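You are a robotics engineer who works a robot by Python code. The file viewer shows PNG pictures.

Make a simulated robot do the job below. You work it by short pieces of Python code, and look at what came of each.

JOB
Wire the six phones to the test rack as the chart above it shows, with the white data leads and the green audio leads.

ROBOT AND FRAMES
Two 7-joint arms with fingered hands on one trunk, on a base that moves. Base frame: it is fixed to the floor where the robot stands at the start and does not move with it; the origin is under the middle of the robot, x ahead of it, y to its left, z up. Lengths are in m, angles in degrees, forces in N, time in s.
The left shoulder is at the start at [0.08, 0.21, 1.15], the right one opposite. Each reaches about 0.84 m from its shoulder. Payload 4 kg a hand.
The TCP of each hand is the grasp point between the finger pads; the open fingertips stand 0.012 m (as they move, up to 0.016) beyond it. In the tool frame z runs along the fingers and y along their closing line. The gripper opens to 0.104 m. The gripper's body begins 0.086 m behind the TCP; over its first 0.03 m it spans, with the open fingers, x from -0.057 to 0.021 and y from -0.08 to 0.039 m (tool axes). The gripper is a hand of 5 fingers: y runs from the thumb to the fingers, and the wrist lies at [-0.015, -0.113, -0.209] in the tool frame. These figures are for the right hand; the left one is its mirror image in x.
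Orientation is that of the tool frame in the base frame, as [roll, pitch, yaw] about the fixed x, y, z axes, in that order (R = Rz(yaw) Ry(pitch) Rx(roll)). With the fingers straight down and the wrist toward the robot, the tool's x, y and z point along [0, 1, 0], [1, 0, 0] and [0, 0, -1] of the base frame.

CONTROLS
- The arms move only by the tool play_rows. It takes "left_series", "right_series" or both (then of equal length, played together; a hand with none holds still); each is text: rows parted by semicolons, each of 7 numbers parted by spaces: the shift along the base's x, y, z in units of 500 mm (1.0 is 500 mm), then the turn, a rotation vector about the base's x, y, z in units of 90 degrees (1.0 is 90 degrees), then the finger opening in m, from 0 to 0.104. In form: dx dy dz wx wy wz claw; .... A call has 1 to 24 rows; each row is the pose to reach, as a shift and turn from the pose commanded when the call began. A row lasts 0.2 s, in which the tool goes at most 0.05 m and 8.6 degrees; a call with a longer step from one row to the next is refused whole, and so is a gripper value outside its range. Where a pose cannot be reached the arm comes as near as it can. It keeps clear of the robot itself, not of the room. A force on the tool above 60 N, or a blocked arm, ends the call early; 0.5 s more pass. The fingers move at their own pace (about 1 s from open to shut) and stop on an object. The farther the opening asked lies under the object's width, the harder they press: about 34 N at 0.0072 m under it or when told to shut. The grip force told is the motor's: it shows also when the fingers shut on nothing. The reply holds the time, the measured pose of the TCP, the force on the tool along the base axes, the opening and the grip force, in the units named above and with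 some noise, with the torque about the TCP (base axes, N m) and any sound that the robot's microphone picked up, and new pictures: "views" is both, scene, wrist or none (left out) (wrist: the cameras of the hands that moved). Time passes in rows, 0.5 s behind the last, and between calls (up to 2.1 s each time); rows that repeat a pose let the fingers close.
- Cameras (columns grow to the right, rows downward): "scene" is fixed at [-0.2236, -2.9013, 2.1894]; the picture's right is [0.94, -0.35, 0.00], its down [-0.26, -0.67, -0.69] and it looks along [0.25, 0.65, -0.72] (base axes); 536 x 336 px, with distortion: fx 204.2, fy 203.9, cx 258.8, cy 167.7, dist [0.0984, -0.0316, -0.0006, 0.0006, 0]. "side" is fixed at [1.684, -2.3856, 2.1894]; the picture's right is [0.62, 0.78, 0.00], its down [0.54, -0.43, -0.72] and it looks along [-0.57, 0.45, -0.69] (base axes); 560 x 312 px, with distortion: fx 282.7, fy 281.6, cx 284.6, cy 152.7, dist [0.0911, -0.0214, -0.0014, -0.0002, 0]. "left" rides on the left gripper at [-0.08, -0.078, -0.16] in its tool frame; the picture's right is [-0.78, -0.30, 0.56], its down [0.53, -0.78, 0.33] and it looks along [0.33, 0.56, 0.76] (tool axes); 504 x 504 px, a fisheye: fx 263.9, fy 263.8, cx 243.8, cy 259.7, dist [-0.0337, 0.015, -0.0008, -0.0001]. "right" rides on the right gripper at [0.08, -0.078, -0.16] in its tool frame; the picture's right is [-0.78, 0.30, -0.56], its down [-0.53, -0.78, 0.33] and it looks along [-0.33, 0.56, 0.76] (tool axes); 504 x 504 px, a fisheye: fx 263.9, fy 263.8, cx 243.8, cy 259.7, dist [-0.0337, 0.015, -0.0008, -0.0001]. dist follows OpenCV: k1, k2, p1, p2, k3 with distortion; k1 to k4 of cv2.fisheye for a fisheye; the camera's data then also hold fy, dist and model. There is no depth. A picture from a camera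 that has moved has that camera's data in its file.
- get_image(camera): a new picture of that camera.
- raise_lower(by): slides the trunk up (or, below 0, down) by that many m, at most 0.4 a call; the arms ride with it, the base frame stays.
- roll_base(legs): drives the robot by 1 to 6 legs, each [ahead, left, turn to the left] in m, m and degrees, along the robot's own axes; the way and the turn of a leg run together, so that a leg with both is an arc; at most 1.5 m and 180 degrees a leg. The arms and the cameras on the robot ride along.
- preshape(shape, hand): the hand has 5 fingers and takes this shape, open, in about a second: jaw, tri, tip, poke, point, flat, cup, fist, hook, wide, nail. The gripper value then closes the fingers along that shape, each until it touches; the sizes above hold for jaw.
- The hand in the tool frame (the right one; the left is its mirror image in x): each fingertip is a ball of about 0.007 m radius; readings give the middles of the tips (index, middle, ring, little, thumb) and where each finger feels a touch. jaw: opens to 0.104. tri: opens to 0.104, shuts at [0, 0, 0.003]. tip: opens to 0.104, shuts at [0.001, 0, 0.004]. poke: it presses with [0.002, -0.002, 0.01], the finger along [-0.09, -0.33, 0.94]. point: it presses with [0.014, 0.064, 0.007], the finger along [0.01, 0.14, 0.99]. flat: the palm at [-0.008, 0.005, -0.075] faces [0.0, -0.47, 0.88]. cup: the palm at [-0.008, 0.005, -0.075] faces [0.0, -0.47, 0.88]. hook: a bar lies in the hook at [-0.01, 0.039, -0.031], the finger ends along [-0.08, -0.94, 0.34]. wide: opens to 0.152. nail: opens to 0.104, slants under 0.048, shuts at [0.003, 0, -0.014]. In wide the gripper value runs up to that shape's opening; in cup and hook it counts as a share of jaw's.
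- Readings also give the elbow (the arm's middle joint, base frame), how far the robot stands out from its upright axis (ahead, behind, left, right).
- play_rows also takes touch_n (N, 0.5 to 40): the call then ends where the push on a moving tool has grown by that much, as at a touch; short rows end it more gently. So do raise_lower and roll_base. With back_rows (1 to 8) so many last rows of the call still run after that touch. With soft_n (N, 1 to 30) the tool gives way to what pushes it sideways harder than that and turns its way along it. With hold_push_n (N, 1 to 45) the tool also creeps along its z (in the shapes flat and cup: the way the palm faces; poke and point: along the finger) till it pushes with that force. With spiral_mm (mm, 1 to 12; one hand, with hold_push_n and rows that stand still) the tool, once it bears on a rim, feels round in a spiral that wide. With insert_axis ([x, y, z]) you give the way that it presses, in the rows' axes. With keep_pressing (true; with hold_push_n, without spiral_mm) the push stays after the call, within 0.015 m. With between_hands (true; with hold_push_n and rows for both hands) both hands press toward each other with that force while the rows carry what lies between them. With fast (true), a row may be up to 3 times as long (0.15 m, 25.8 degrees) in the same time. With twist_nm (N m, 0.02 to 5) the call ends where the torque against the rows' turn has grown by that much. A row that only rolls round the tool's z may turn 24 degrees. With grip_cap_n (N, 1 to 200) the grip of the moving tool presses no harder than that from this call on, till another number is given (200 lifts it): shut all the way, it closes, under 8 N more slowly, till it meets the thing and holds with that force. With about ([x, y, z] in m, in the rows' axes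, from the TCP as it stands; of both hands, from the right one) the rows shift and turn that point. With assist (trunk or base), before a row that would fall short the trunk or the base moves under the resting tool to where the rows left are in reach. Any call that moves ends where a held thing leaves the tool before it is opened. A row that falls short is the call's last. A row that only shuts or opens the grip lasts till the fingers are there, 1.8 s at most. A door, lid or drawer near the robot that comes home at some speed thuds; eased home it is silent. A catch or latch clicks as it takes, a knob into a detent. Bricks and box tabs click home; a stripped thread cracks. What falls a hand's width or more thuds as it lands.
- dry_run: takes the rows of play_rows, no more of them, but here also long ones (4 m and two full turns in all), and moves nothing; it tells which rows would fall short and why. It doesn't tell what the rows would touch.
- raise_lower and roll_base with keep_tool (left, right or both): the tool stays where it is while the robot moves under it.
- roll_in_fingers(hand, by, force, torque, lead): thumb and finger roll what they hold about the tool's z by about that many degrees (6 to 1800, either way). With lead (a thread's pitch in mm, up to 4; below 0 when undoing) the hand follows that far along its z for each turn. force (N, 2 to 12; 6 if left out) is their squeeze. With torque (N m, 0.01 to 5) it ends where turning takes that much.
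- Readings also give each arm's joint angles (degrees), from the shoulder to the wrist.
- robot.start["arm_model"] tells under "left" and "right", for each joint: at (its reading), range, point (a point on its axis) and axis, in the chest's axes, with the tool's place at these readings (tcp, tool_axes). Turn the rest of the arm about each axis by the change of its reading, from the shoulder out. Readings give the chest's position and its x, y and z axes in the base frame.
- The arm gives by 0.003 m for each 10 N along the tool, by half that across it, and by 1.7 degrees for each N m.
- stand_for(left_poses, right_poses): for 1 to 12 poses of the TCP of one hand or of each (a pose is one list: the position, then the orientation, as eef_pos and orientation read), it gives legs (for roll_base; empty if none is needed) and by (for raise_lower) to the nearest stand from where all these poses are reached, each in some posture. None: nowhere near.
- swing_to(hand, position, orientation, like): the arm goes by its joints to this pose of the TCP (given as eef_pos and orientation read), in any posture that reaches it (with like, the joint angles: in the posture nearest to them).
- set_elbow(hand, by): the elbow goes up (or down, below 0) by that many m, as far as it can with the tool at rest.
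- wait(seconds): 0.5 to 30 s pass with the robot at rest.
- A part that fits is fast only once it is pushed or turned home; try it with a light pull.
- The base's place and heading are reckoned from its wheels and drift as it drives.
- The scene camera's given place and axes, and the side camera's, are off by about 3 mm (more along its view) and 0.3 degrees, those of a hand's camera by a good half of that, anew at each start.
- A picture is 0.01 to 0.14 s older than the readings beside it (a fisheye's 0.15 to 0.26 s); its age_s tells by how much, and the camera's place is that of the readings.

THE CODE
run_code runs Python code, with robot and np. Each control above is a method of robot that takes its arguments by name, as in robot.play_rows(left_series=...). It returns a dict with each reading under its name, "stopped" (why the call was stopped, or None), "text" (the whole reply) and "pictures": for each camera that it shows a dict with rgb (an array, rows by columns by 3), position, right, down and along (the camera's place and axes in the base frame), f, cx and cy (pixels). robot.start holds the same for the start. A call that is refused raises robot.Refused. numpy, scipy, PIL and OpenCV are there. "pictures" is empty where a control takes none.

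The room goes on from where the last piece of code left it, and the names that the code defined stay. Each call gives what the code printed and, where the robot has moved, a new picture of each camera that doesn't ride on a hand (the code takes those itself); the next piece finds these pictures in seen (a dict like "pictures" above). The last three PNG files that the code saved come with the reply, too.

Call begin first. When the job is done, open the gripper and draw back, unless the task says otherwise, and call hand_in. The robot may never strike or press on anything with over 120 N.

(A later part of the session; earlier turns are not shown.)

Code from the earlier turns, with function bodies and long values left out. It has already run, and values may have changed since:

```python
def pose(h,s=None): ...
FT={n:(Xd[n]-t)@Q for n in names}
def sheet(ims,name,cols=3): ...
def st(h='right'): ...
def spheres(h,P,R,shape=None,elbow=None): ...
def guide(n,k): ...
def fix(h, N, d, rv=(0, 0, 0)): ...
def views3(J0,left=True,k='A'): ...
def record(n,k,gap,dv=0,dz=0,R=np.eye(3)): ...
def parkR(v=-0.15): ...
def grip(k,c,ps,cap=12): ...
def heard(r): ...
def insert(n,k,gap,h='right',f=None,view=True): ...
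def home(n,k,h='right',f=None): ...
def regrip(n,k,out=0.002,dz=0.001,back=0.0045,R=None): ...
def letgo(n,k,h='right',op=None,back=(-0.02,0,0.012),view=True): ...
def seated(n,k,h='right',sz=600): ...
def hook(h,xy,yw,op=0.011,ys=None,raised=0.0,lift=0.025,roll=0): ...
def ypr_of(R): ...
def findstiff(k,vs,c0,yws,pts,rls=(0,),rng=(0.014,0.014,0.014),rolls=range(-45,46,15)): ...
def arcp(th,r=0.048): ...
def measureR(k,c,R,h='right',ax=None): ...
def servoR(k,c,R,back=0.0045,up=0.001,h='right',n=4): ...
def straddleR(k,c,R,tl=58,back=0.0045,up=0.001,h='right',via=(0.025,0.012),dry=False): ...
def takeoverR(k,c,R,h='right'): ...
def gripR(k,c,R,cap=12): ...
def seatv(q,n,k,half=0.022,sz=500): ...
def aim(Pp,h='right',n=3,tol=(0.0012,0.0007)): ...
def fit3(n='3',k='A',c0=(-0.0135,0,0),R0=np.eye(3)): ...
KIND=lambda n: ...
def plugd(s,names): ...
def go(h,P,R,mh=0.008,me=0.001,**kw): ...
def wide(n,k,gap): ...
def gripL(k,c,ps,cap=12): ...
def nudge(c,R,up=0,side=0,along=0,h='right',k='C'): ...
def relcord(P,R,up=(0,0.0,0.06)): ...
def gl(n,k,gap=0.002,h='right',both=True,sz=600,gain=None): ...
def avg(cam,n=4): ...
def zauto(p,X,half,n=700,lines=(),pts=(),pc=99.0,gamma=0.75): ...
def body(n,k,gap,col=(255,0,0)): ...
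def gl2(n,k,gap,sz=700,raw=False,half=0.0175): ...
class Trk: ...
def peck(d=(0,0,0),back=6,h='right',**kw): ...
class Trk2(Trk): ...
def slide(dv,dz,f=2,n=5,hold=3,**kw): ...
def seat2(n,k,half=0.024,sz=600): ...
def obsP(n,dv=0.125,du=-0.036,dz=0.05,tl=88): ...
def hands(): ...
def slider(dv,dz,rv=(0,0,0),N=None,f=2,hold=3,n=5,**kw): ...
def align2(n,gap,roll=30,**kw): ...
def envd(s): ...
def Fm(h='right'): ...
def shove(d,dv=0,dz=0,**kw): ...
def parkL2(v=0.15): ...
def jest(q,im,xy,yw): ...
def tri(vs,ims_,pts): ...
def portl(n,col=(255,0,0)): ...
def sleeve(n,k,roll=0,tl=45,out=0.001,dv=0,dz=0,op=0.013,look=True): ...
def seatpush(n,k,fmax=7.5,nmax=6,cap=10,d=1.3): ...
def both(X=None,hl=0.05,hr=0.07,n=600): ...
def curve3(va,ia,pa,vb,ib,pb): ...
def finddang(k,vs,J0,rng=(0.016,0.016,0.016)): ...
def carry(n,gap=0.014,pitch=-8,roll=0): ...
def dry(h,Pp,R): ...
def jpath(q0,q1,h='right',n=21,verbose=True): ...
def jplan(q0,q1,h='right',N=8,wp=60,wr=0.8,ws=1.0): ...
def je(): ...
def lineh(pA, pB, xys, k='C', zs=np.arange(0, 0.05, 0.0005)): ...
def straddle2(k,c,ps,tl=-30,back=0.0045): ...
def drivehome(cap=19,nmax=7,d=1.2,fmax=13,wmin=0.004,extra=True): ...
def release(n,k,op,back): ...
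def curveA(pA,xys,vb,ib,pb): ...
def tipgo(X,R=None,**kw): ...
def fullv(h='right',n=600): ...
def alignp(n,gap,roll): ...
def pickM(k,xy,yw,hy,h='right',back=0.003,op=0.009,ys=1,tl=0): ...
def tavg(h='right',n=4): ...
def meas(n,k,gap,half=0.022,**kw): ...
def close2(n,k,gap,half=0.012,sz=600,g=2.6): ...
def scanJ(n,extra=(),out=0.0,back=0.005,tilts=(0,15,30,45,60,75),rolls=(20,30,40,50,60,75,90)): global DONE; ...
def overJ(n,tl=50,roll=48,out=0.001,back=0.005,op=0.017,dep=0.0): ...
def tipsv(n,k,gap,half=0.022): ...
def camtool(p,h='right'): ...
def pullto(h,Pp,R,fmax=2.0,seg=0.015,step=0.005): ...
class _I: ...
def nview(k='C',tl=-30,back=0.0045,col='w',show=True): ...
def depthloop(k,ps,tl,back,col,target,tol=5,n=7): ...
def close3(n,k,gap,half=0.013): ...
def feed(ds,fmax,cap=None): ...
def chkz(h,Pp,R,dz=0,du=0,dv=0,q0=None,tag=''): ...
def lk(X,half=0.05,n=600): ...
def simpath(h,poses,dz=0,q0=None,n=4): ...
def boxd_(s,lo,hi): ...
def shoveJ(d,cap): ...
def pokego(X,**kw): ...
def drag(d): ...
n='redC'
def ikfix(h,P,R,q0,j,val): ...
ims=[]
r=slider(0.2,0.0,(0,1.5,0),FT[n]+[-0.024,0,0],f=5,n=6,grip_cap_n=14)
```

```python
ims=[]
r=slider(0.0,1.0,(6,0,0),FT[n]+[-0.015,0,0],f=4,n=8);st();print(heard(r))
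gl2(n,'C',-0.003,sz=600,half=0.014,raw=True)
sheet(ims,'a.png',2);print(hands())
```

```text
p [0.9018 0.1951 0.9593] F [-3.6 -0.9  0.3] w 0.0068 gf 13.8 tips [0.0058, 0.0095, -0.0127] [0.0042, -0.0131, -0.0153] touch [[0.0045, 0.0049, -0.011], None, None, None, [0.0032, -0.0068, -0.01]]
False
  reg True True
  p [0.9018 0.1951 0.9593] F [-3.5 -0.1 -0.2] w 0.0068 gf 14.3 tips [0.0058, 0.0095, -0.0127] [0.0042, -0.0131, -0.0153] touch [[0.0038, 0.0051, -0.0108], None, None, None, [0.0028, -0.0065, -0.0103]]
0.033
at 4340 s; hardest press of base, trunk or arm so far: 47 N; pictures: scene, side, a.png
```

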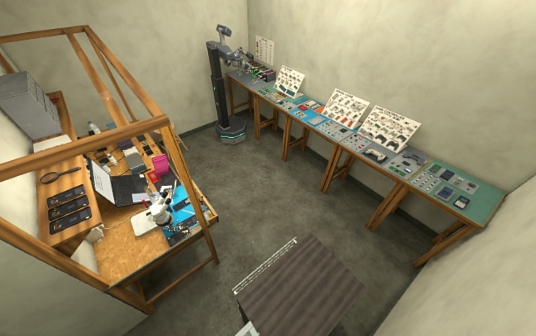

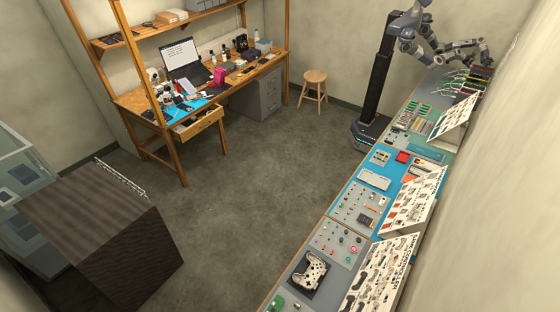

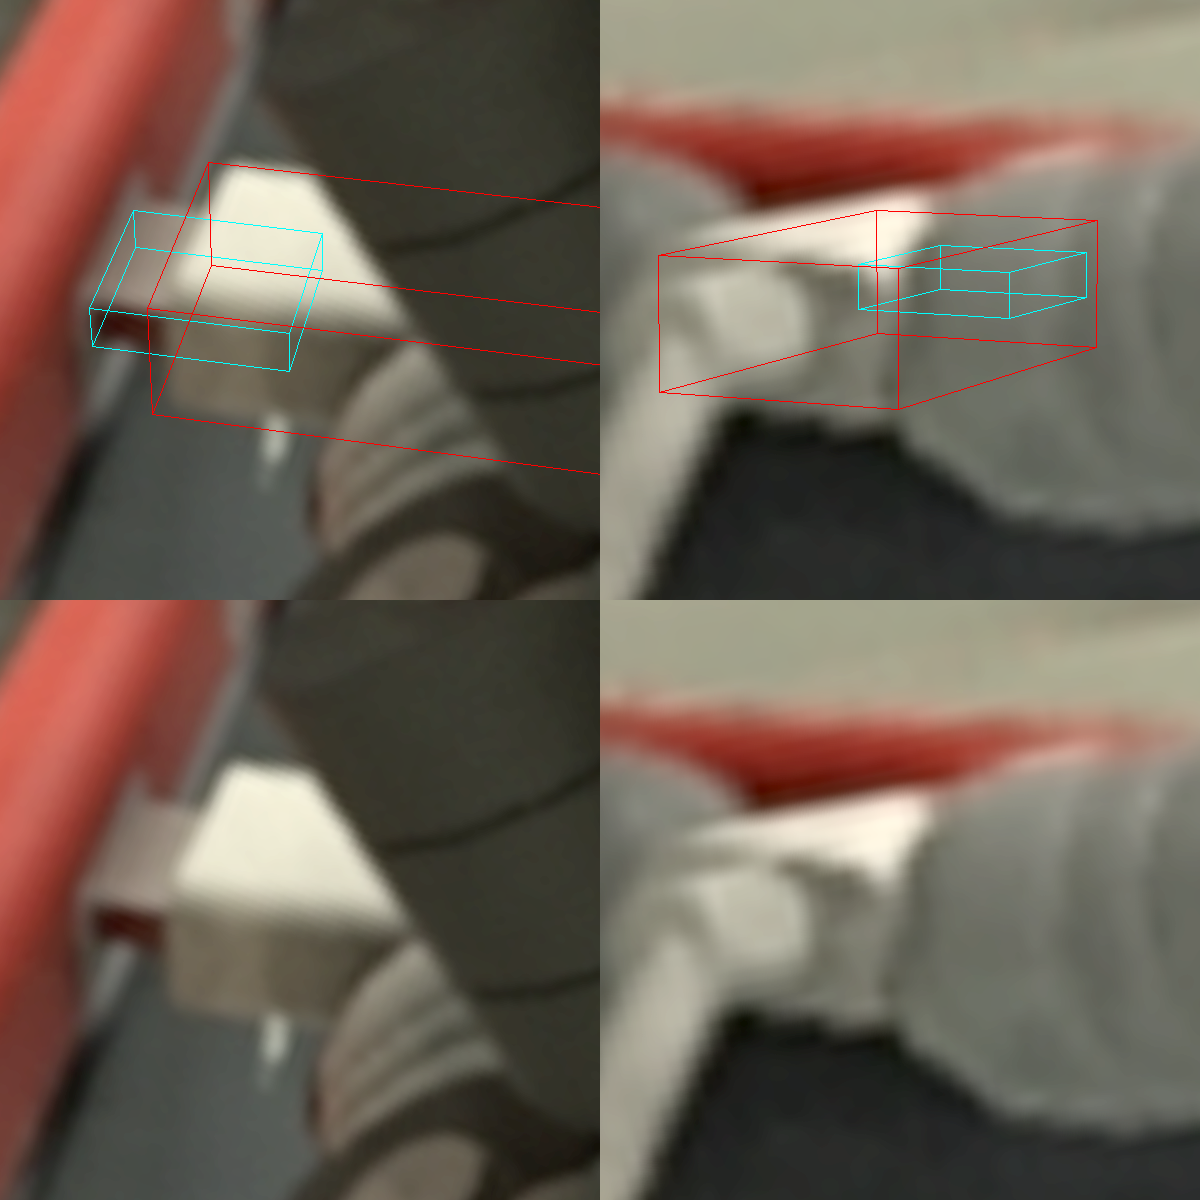

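```python
ims=[]
r=slider(0.0,0.3,(-2.0,1.0,0),FT[n]+[-0.008,0,0],f=7,n=6);st();print(heard(r))
gl2(n,'C',-0.004,sz=600,half=0.014,raw=True)
sheet(ims,'a.png',2);print(hands())
```

```text
p [0.9031 0.195  0.959 ] F [-7.  -1.3  0.2] w 0.0074 gf 13.4 tips [0.0064, 0.0105, -0.0143] [0.0061, -0.0134, -0.0153] touch [[0.0055, 0.0052, -0.0108], None, None, None, [0.0032, -0.0077, -0.0104]]
False
  reg True True
  p [0.9031 0.195  0.959 ] F [-6.9 -1.1 -0. ] w 0.0074 gf 13.8 tips [0.0064, 0.0105, -0.0143] [0.0061, -0.0134, -0.0153] touch [[0.005, 0.0048, -0.0109], None, None, None, [0.0028, -0.0078, -0.0109]]
0.03
at 4343 s; hardest press of base, trunk or arm so far: 47 N; pictures: scene, side, a.png
```

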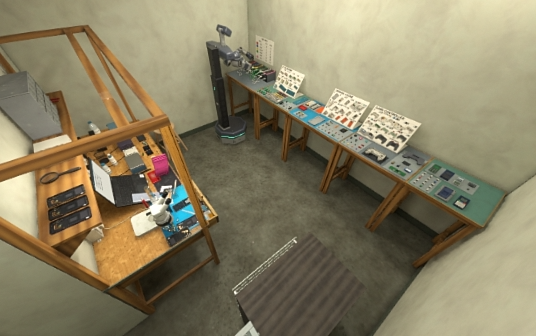

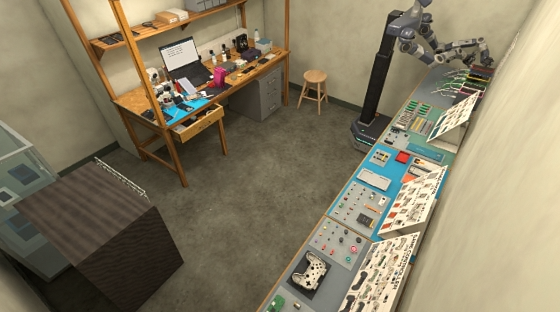

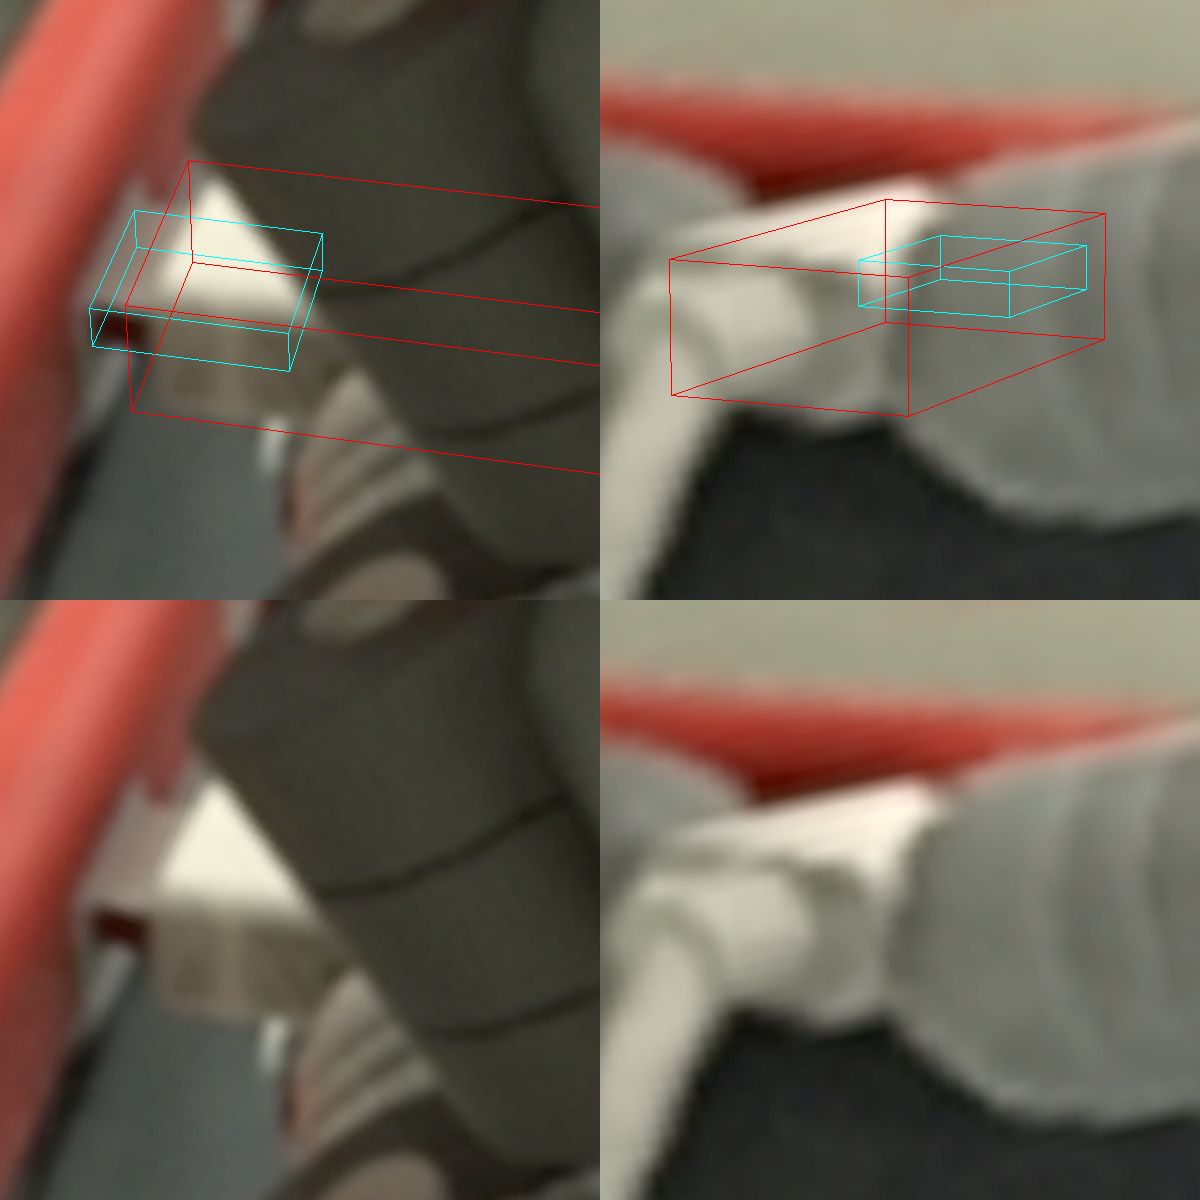

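```python
ims=[]
r=slider(-0.9,0.1,(-1.5,0.5,0),FT[n]+[-0.008,0,0],f=8.5,n=6,grip_cap_n=15);st();print(heard(r))
gl2(n,'C',-0.005,sz=600,half=0.014,raw=True)
sheet(ims,'a.png',2);print(hands())
```

```text
p [0.904  0.1957 0.9584] F [-8.5 -0.  -0.7] w 0.0071 gf 15.3 tips [0.0083, 0.0098, -0.0131] [0.0072, -0.0132, -0.0144] touch [[0.0071, 0.0047, -0.0132], None, None, None, [0.0073, -0.0074, -0.0145]]
False
  reg True True
  p [0.9041 0.1957 0.9584] F [-8.4 -0.2 -0.8] w 0.0071 gf 14.9 tips [0.0083, 0.0098, -0.0131] [0.0072, -0.0132, -0.0144] touch [[0.0076, 0.0045, -0.013], None, None, None, [0.0076, -0.0078, -0.0138]]
0.028
at 4346 s; hardest press of base, trunk or arm so far: 47 N; pictures: scene, side, a.png
```

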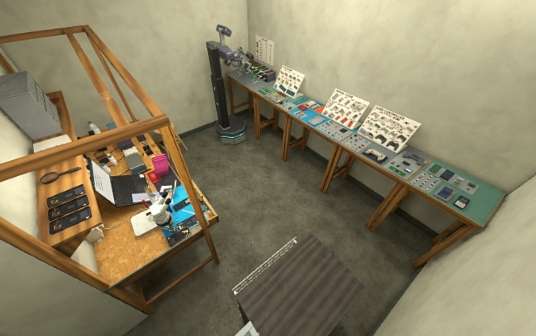

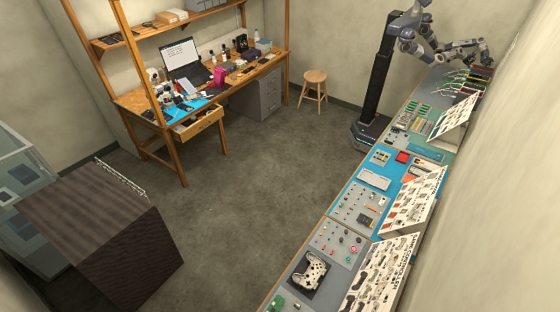

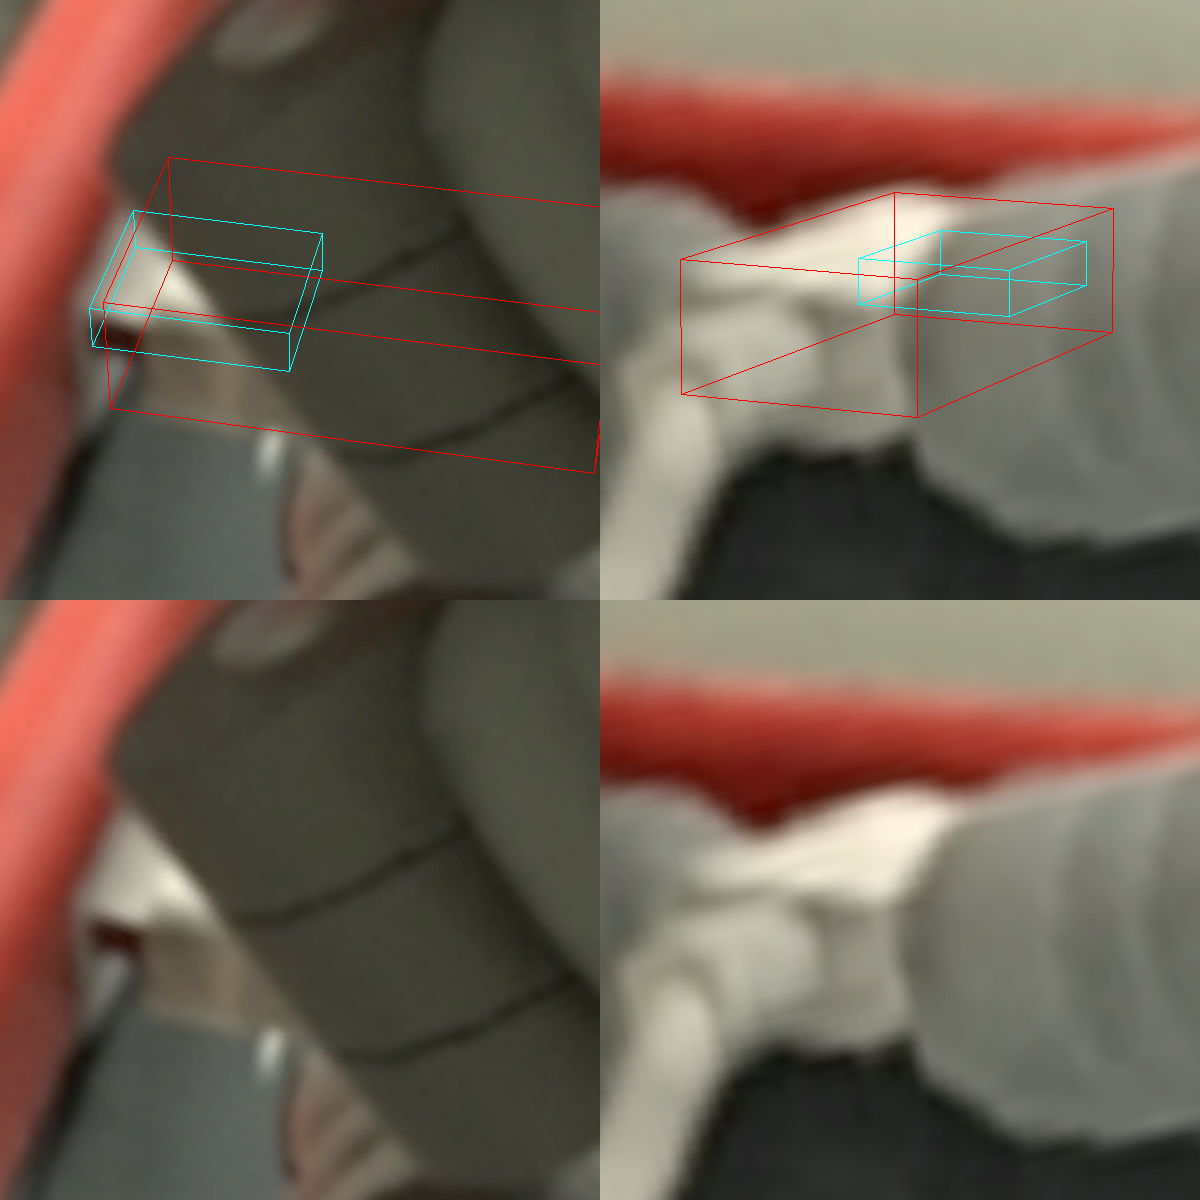

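```python
ims=[]
r=slider(0.0,0.9,(1.0,1.5,0),FT[n]+[-0.002,0,0],f=8.5,n=6);st();print(heard(r))
gl2(n,'C',-0.0063,sz=600,half=0.014,raw=True)
sheet(ims,'a.png',2);print(hands())
```

```text
p [0.906  0.1942 0.9584] F [-8.7  0.1 -1. ] w 0.0071 gf 14.8 tips [0.0083, 0.0098, -0.0131] [0.0072, -0.0132, -0.0144] touch [[0.0063, 0.005, -0.0131], None, None, None, [0.0065, -0.0079, -0.0139]]
False
  reg True True
  p [0.906  0.1942 0.9584] F [-8.6 -0.  -0.7] w 0.0071 gf 14.8 tips [0.0083, 0.0098, -0.0131] [0.0072, -0.0132, -0.0144] touch [[0.0069, 0.005, -0.0132], None, None, None, [0.0075, -0.0074, -0.0133]]
0.025
at 4349 s; hardest press of base, trunk or arm so far: 47 N; pictures: scene, side, a.png
```

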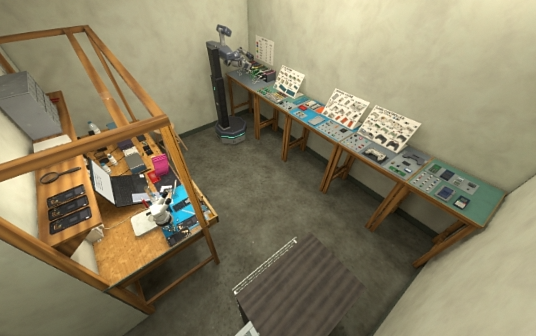

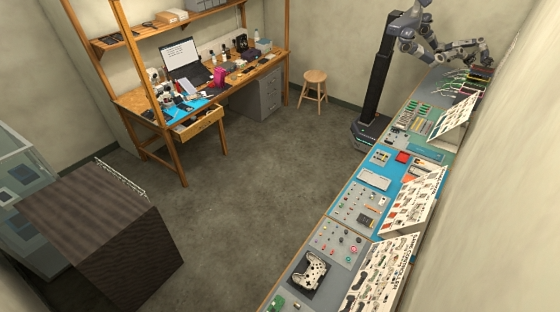

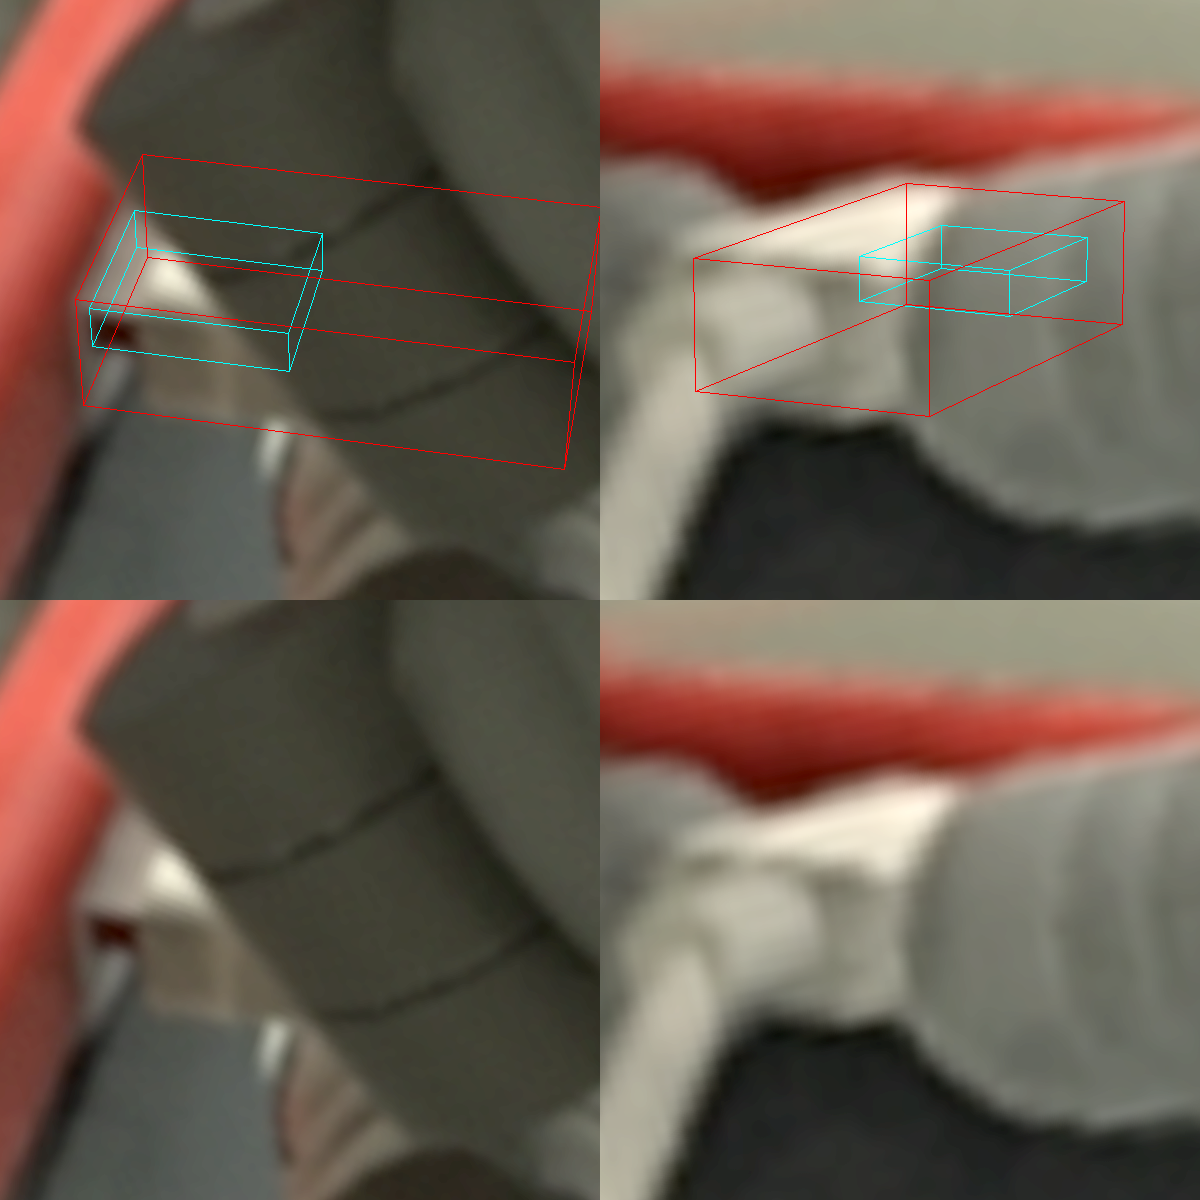

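```python
ims=[]
r=slider(-0.2,0.6,(0,0.5,0),FT[n]+[-0.002,0,0],f=10.5,n=5,grip_cap_n=18);st();print(heard(r))
gl2(n,'C',-0.0063,sz=600,half=0.014,raw=True)
sheet(ims,'a.png',2);print(hands())
```

```text
p [0.907  0.197  0.9606] F [-10.1   1.8  -1.3] w 0.0066 gf 17.9 tips [0.0021, 0.0093, -0.0142] [0.0076, -0.0123, -0.0164] touch [[0.003, 0.0059, -0.0116], None, None, None, [0.0068, -0.0066, -0.0134]]
False
  reg True True
  p [0.9072 0.1968 0.9606] F [-10.2   2.1  -2. ] w 0.0066 gf 17.9 tips [0.0041, 0.0092, -0.0144] [0.0076, -0.0123, -0.0164] touch [[0.0027, 0.0047, -0.0123], None, None, None, [0.0062, -0.0071, -0.0137]]
0.022
at 4352 s; hardest press of base, trunk or arm so far: 47 N; pictures: scene, side, a.png
```

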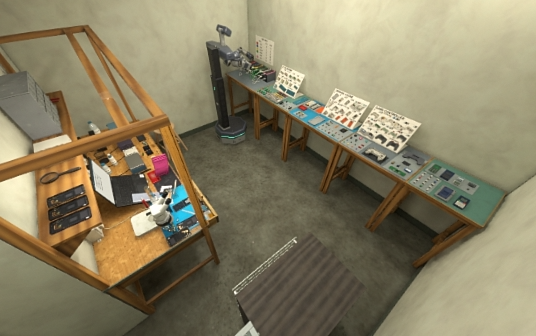

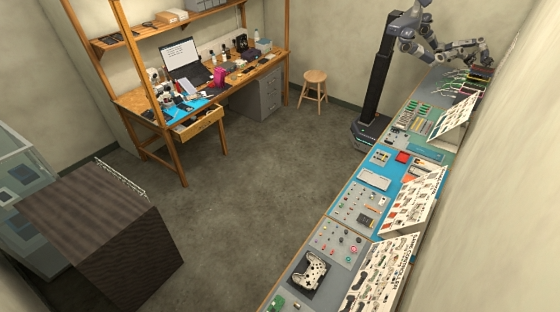

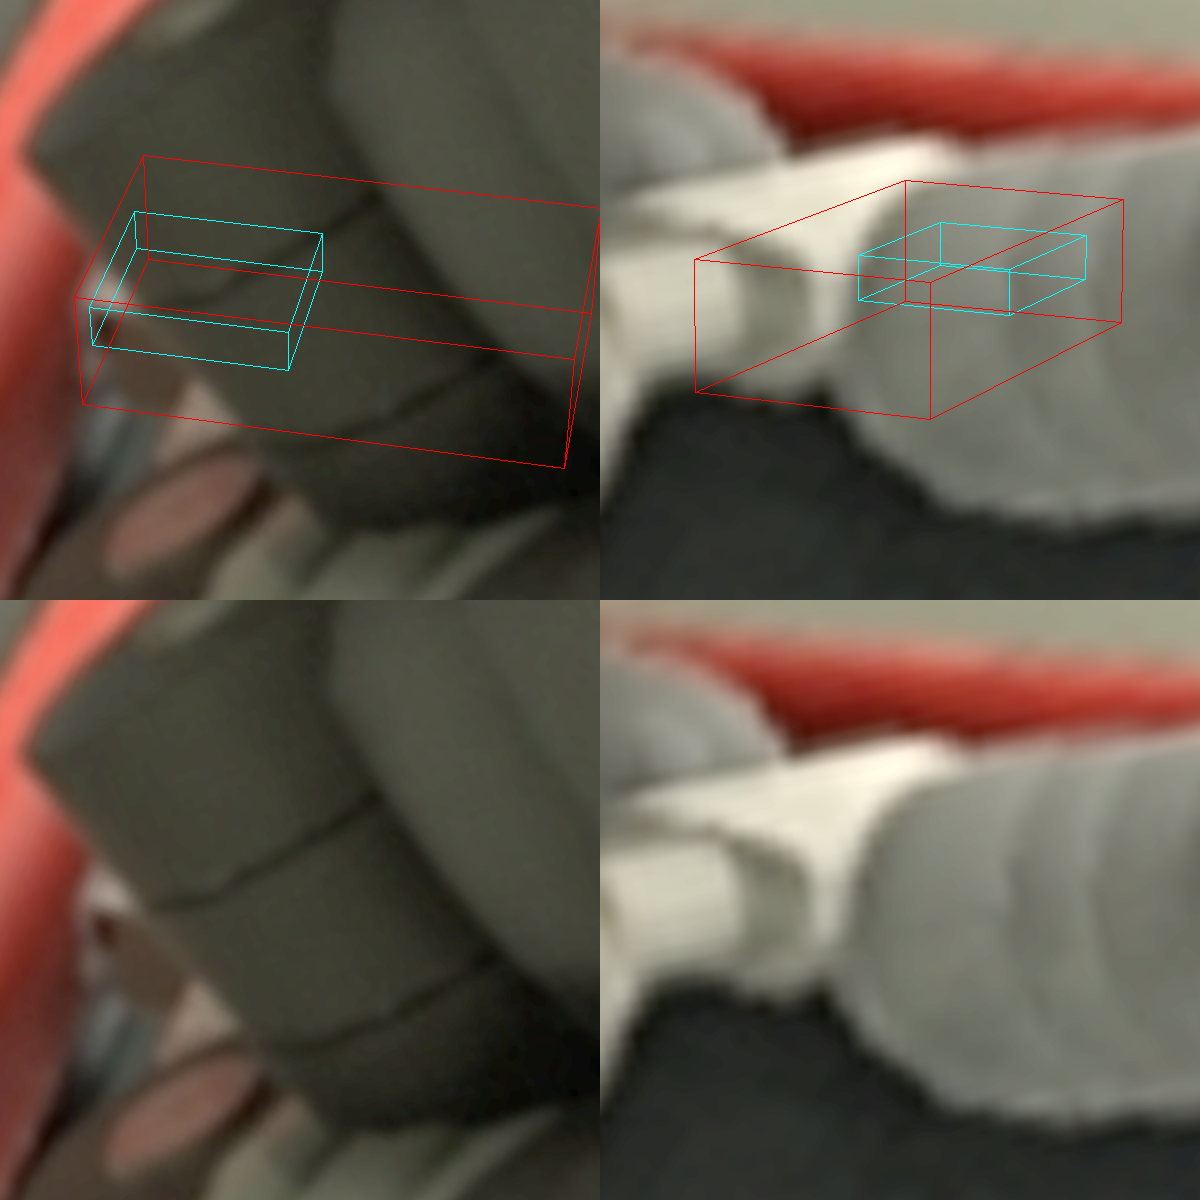

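```python
ims=[]
r=slider(-2.0,-0.5,(0,0,0),FT[n],f=7.5,n=8);st();print(heard(r))
gl2(n,'C',-0.0055,sz=600,half=0.014,raw=True)
sheet(ims,'a.png',2);print(hands())
```

```text
p [0.9047 0.1946 0.9585] F [-8.   3.5 -2.9] w 0.0067 gf 18.4 tips [0.0027, 0.0103, -0.0129] [0.0051, -0.0117, -0.015] touch [[0.0003, 0.0052, -0.0097], None, None, None, [0.0036, -0.0074, -0.0117]]
False
  reg True True
  p [0.9047 0.1946 0.9586] F [-7.7  3.6 -2.6] w 0.0067 gf 18.5 tips [0.0027, 0.0103, -0.0129] [0.0051, -0.0117, -0.015] touch [[0.0, 0.005, -0.0102], None, None, None, [0.0042, -0.0069, -0.0121]]
0.025
at 4355 s; hardest press of base, trunk or arm so far: 47 N; pictures: scene, side, a.png
```

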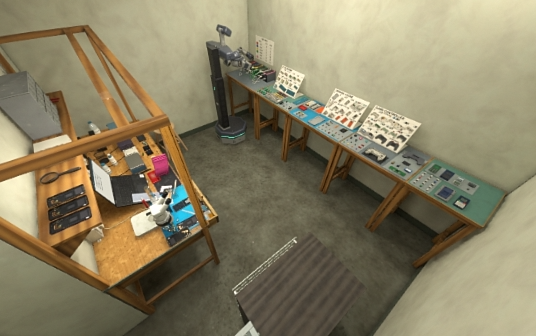

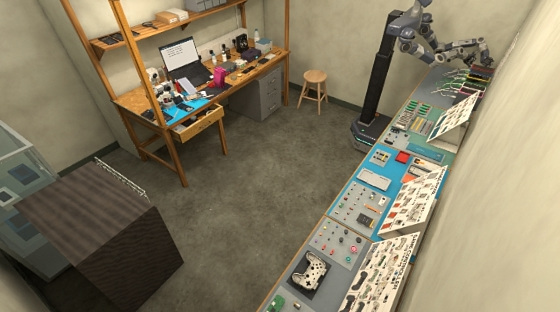

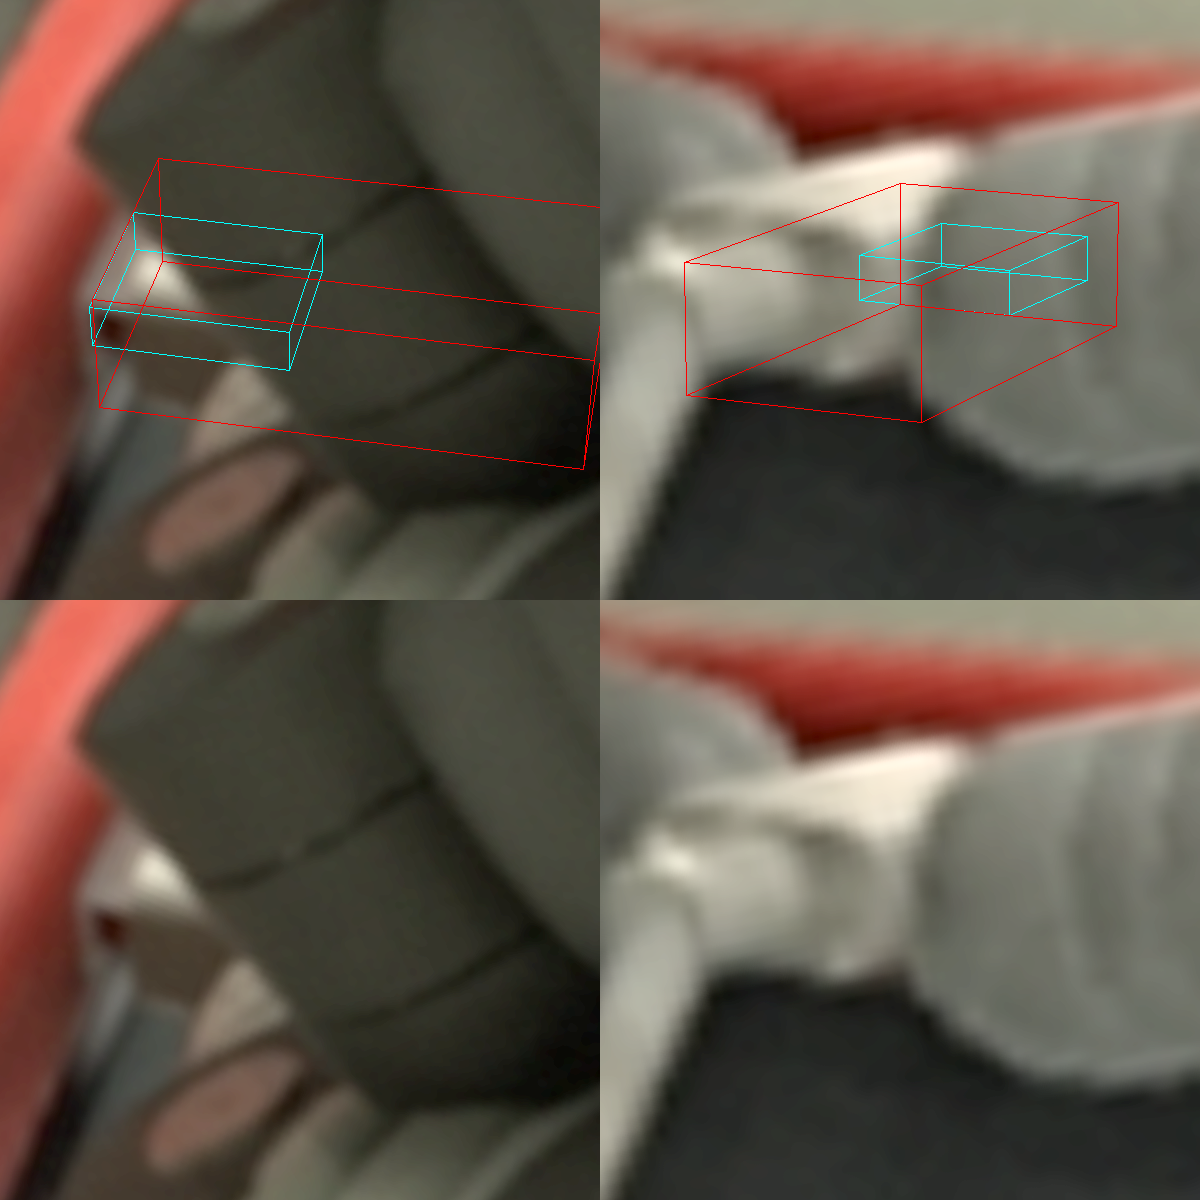

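```python
ims=[]
r=slider(0.7,-1.6,(0,0,0),FT[n],f=4,n=8,grip_cap_n=14);st();print(heard(r))
gl2(n,'C',-0.004,sz=600,half=0.014,raw=True)
sheet(ims,'a.png',2);print(hands())
```

```text
p [0.9062 0.1944 0.9584] F [-4.1  3.9 -1.2] w 0.0075 gf 14.2 tips [0.0032, 0.0096, -0.0141] [0.0019, -0.0136, -0.0154] touch [[0.0003, 0.0049, -0.0089], None, None, None, [0.0014, -0.0076, -0.0118]]
False
  reg True True
  p [0.9063 0.1944 0.9584] F [-4.2  4.1 -1.1] w 0.0075 gf 13.8 tips [0.0032, 0.0096, -0.0141] [0.0019, -0.0136, -0.0154] touch [[-0.0006, 0.0053, -0.009], None, None, None, [0.0012, -0.0068, -0.0121]]
0.024
at 4359 s; hardest press of base, trunk or arm so far: 47 N; pictures: scene, side, a.png
```

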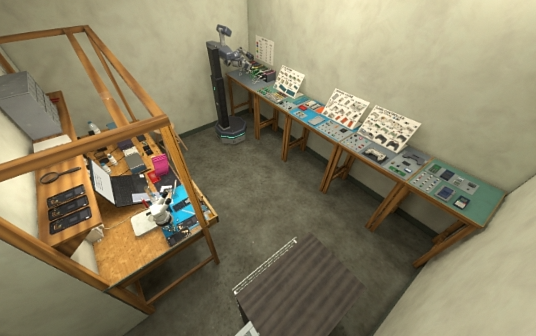

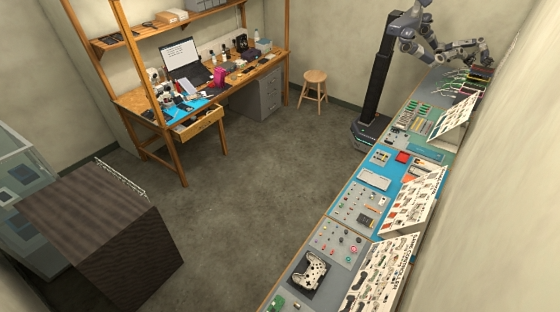

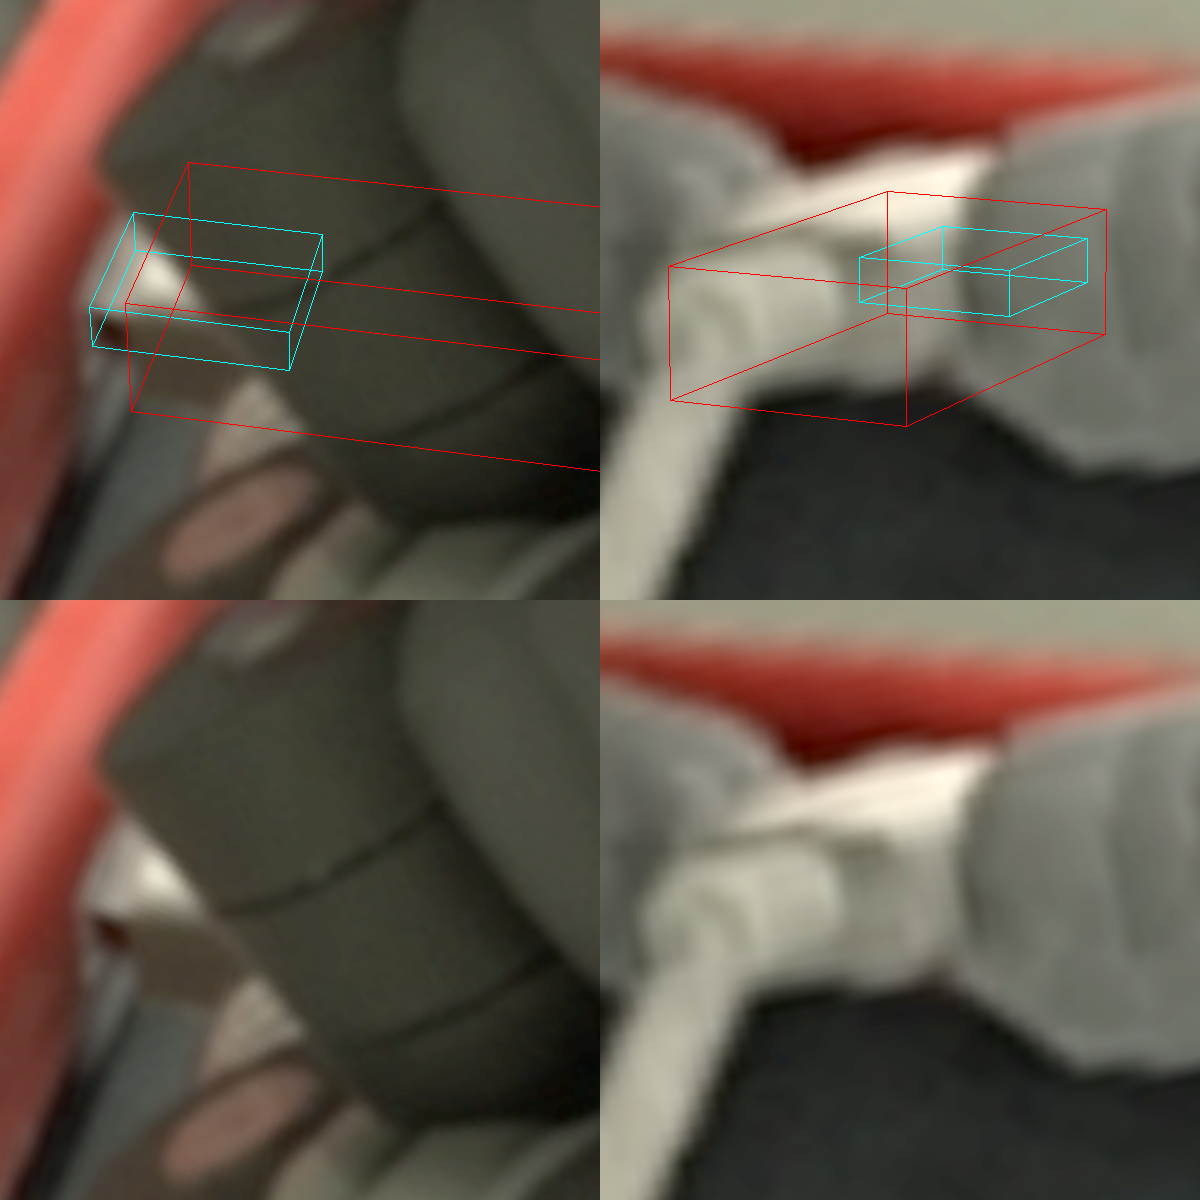

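```python
ims=[]
shove(0,1.2,-0.8);shove(0,0.7,-0.8)
gl2(n,'C',-0.004,sz=600,half=0.014,raw=True)
sheet(ims,'a.png',2);print(hands())
```

```text
shove 0 F [-4.4  1.3 -0.8] w 0.0076 gf 14.2  [[-0.0001, 0.0054, -0.0098], [0.0005, -0.0076, -0.0117]]
  shove 0 F [-4.   0.2 -0.9] w 0.0076 gf 13.8  [[0.0007, 0.0053, -0.0099], [0.0015, -0.0074, -0.0117]]
  reg True True
  p [0.9058 0.1939 0.9552] F [-4.4  0.1 -1.6] w 0.0076 gf 14.3 tips [0.0032, 0.0096, -0.0141] [0.0019, -0.0136, -0.0154] touch [[0.0003, 0.0051, -0.0101], None, None, None, [0.001, -0.0074, -0.0117]]
0.027
at 4362 s; hardest press of base, trunk or arm so far: 47 N; pictures: scene, side, a.png
```

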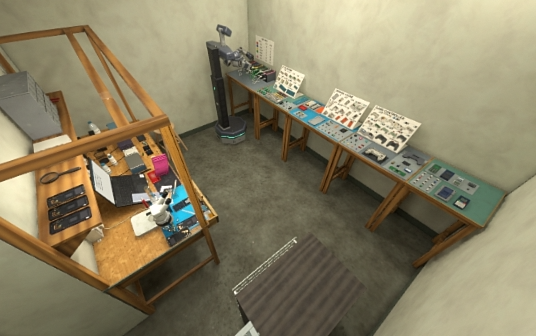

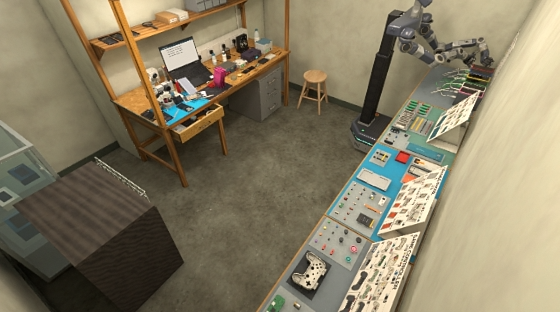

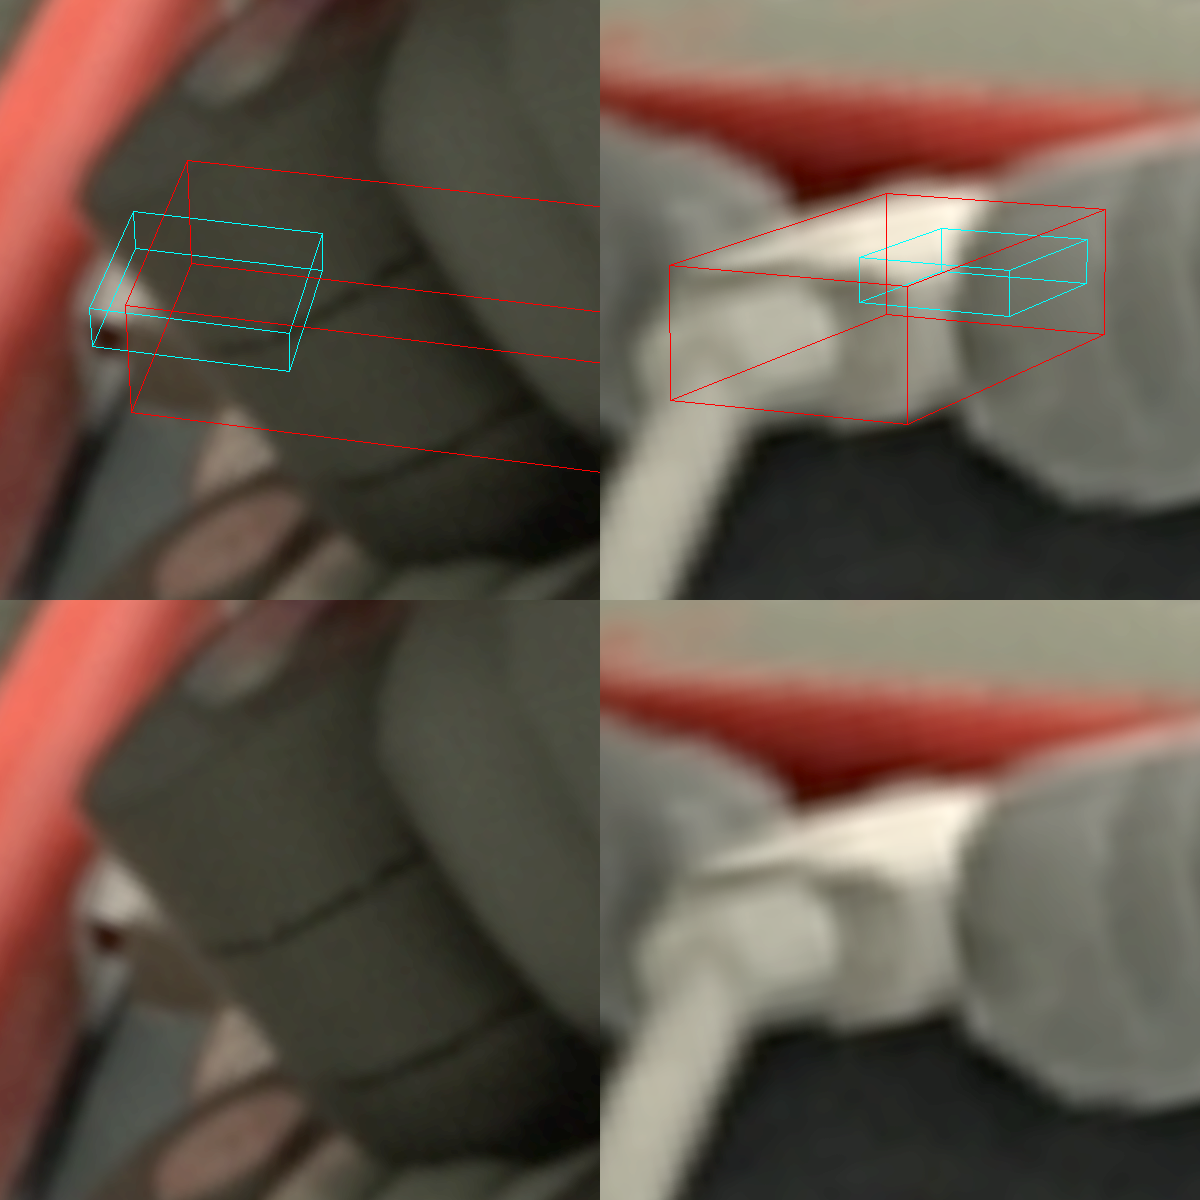

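```python
ims=[]
print({k:round(float(v),4) for k,v in envd(spheres('right',*pose('right'))).items() if v<0.03})
sn=False
for i in range(4):
    r=shove(1.0,0,0.15,grip_cap_n=16);sn|=heard(r)
    if sn or Fm()[0]<-9.3 or np.abs(Fm()[1:]).max()>2.6: break
gl2(n,'C',-0.0063,sz=600,half=0.014,raw=True)
sheet(ims,'a.png',2);print(hands())
```

```text
{'rack': 0.0032}
  shove 1.0 F [-4.8  1.2 -0.4] w 0.0076 gf 15.4  [[-0.0002, 0.0054, -0.01], [0.0017, -0.0086, -0.0125]]
  shove 1.0 F [-7.1 -0.1 -1.8] w 0.0077 gf 15.7  [[0.0006, 0.0035, -0.0098], [0.0013, -0.0076, -0.0116]]
  shove 1.0 F [-7.4 -0.1 -1.7] w 0.0077 gf 16.4  [[0.0, 0.0035, -0.01], [0.002, -0.0081, -0.0116]]
  > heard: snap
  shove 1.0 F [-7.5  0.1 -1.9] w 0.0078 gf 15.7 snap [[0.0005, 0.0033, -0.0099], [0.0022, -0.0083, -0.0121]]
  reg True True
  p [0.9094 0.1958 0.9563] F [-6.7 -0.1 -1.7] w 0.0075 gf 15.9 tips [0.0075, 0.0089, -0.0139] [0.0038, -0.0128, -0.0157] touch [[0.0045, 0.0053, -0.012], None, None, None, [0.0029, -0.0068, -0.0128]]
0.023
at 4368 s; hardest press of base, trunk or arm so far: 47 N; pictures: scene, side, a.png
```

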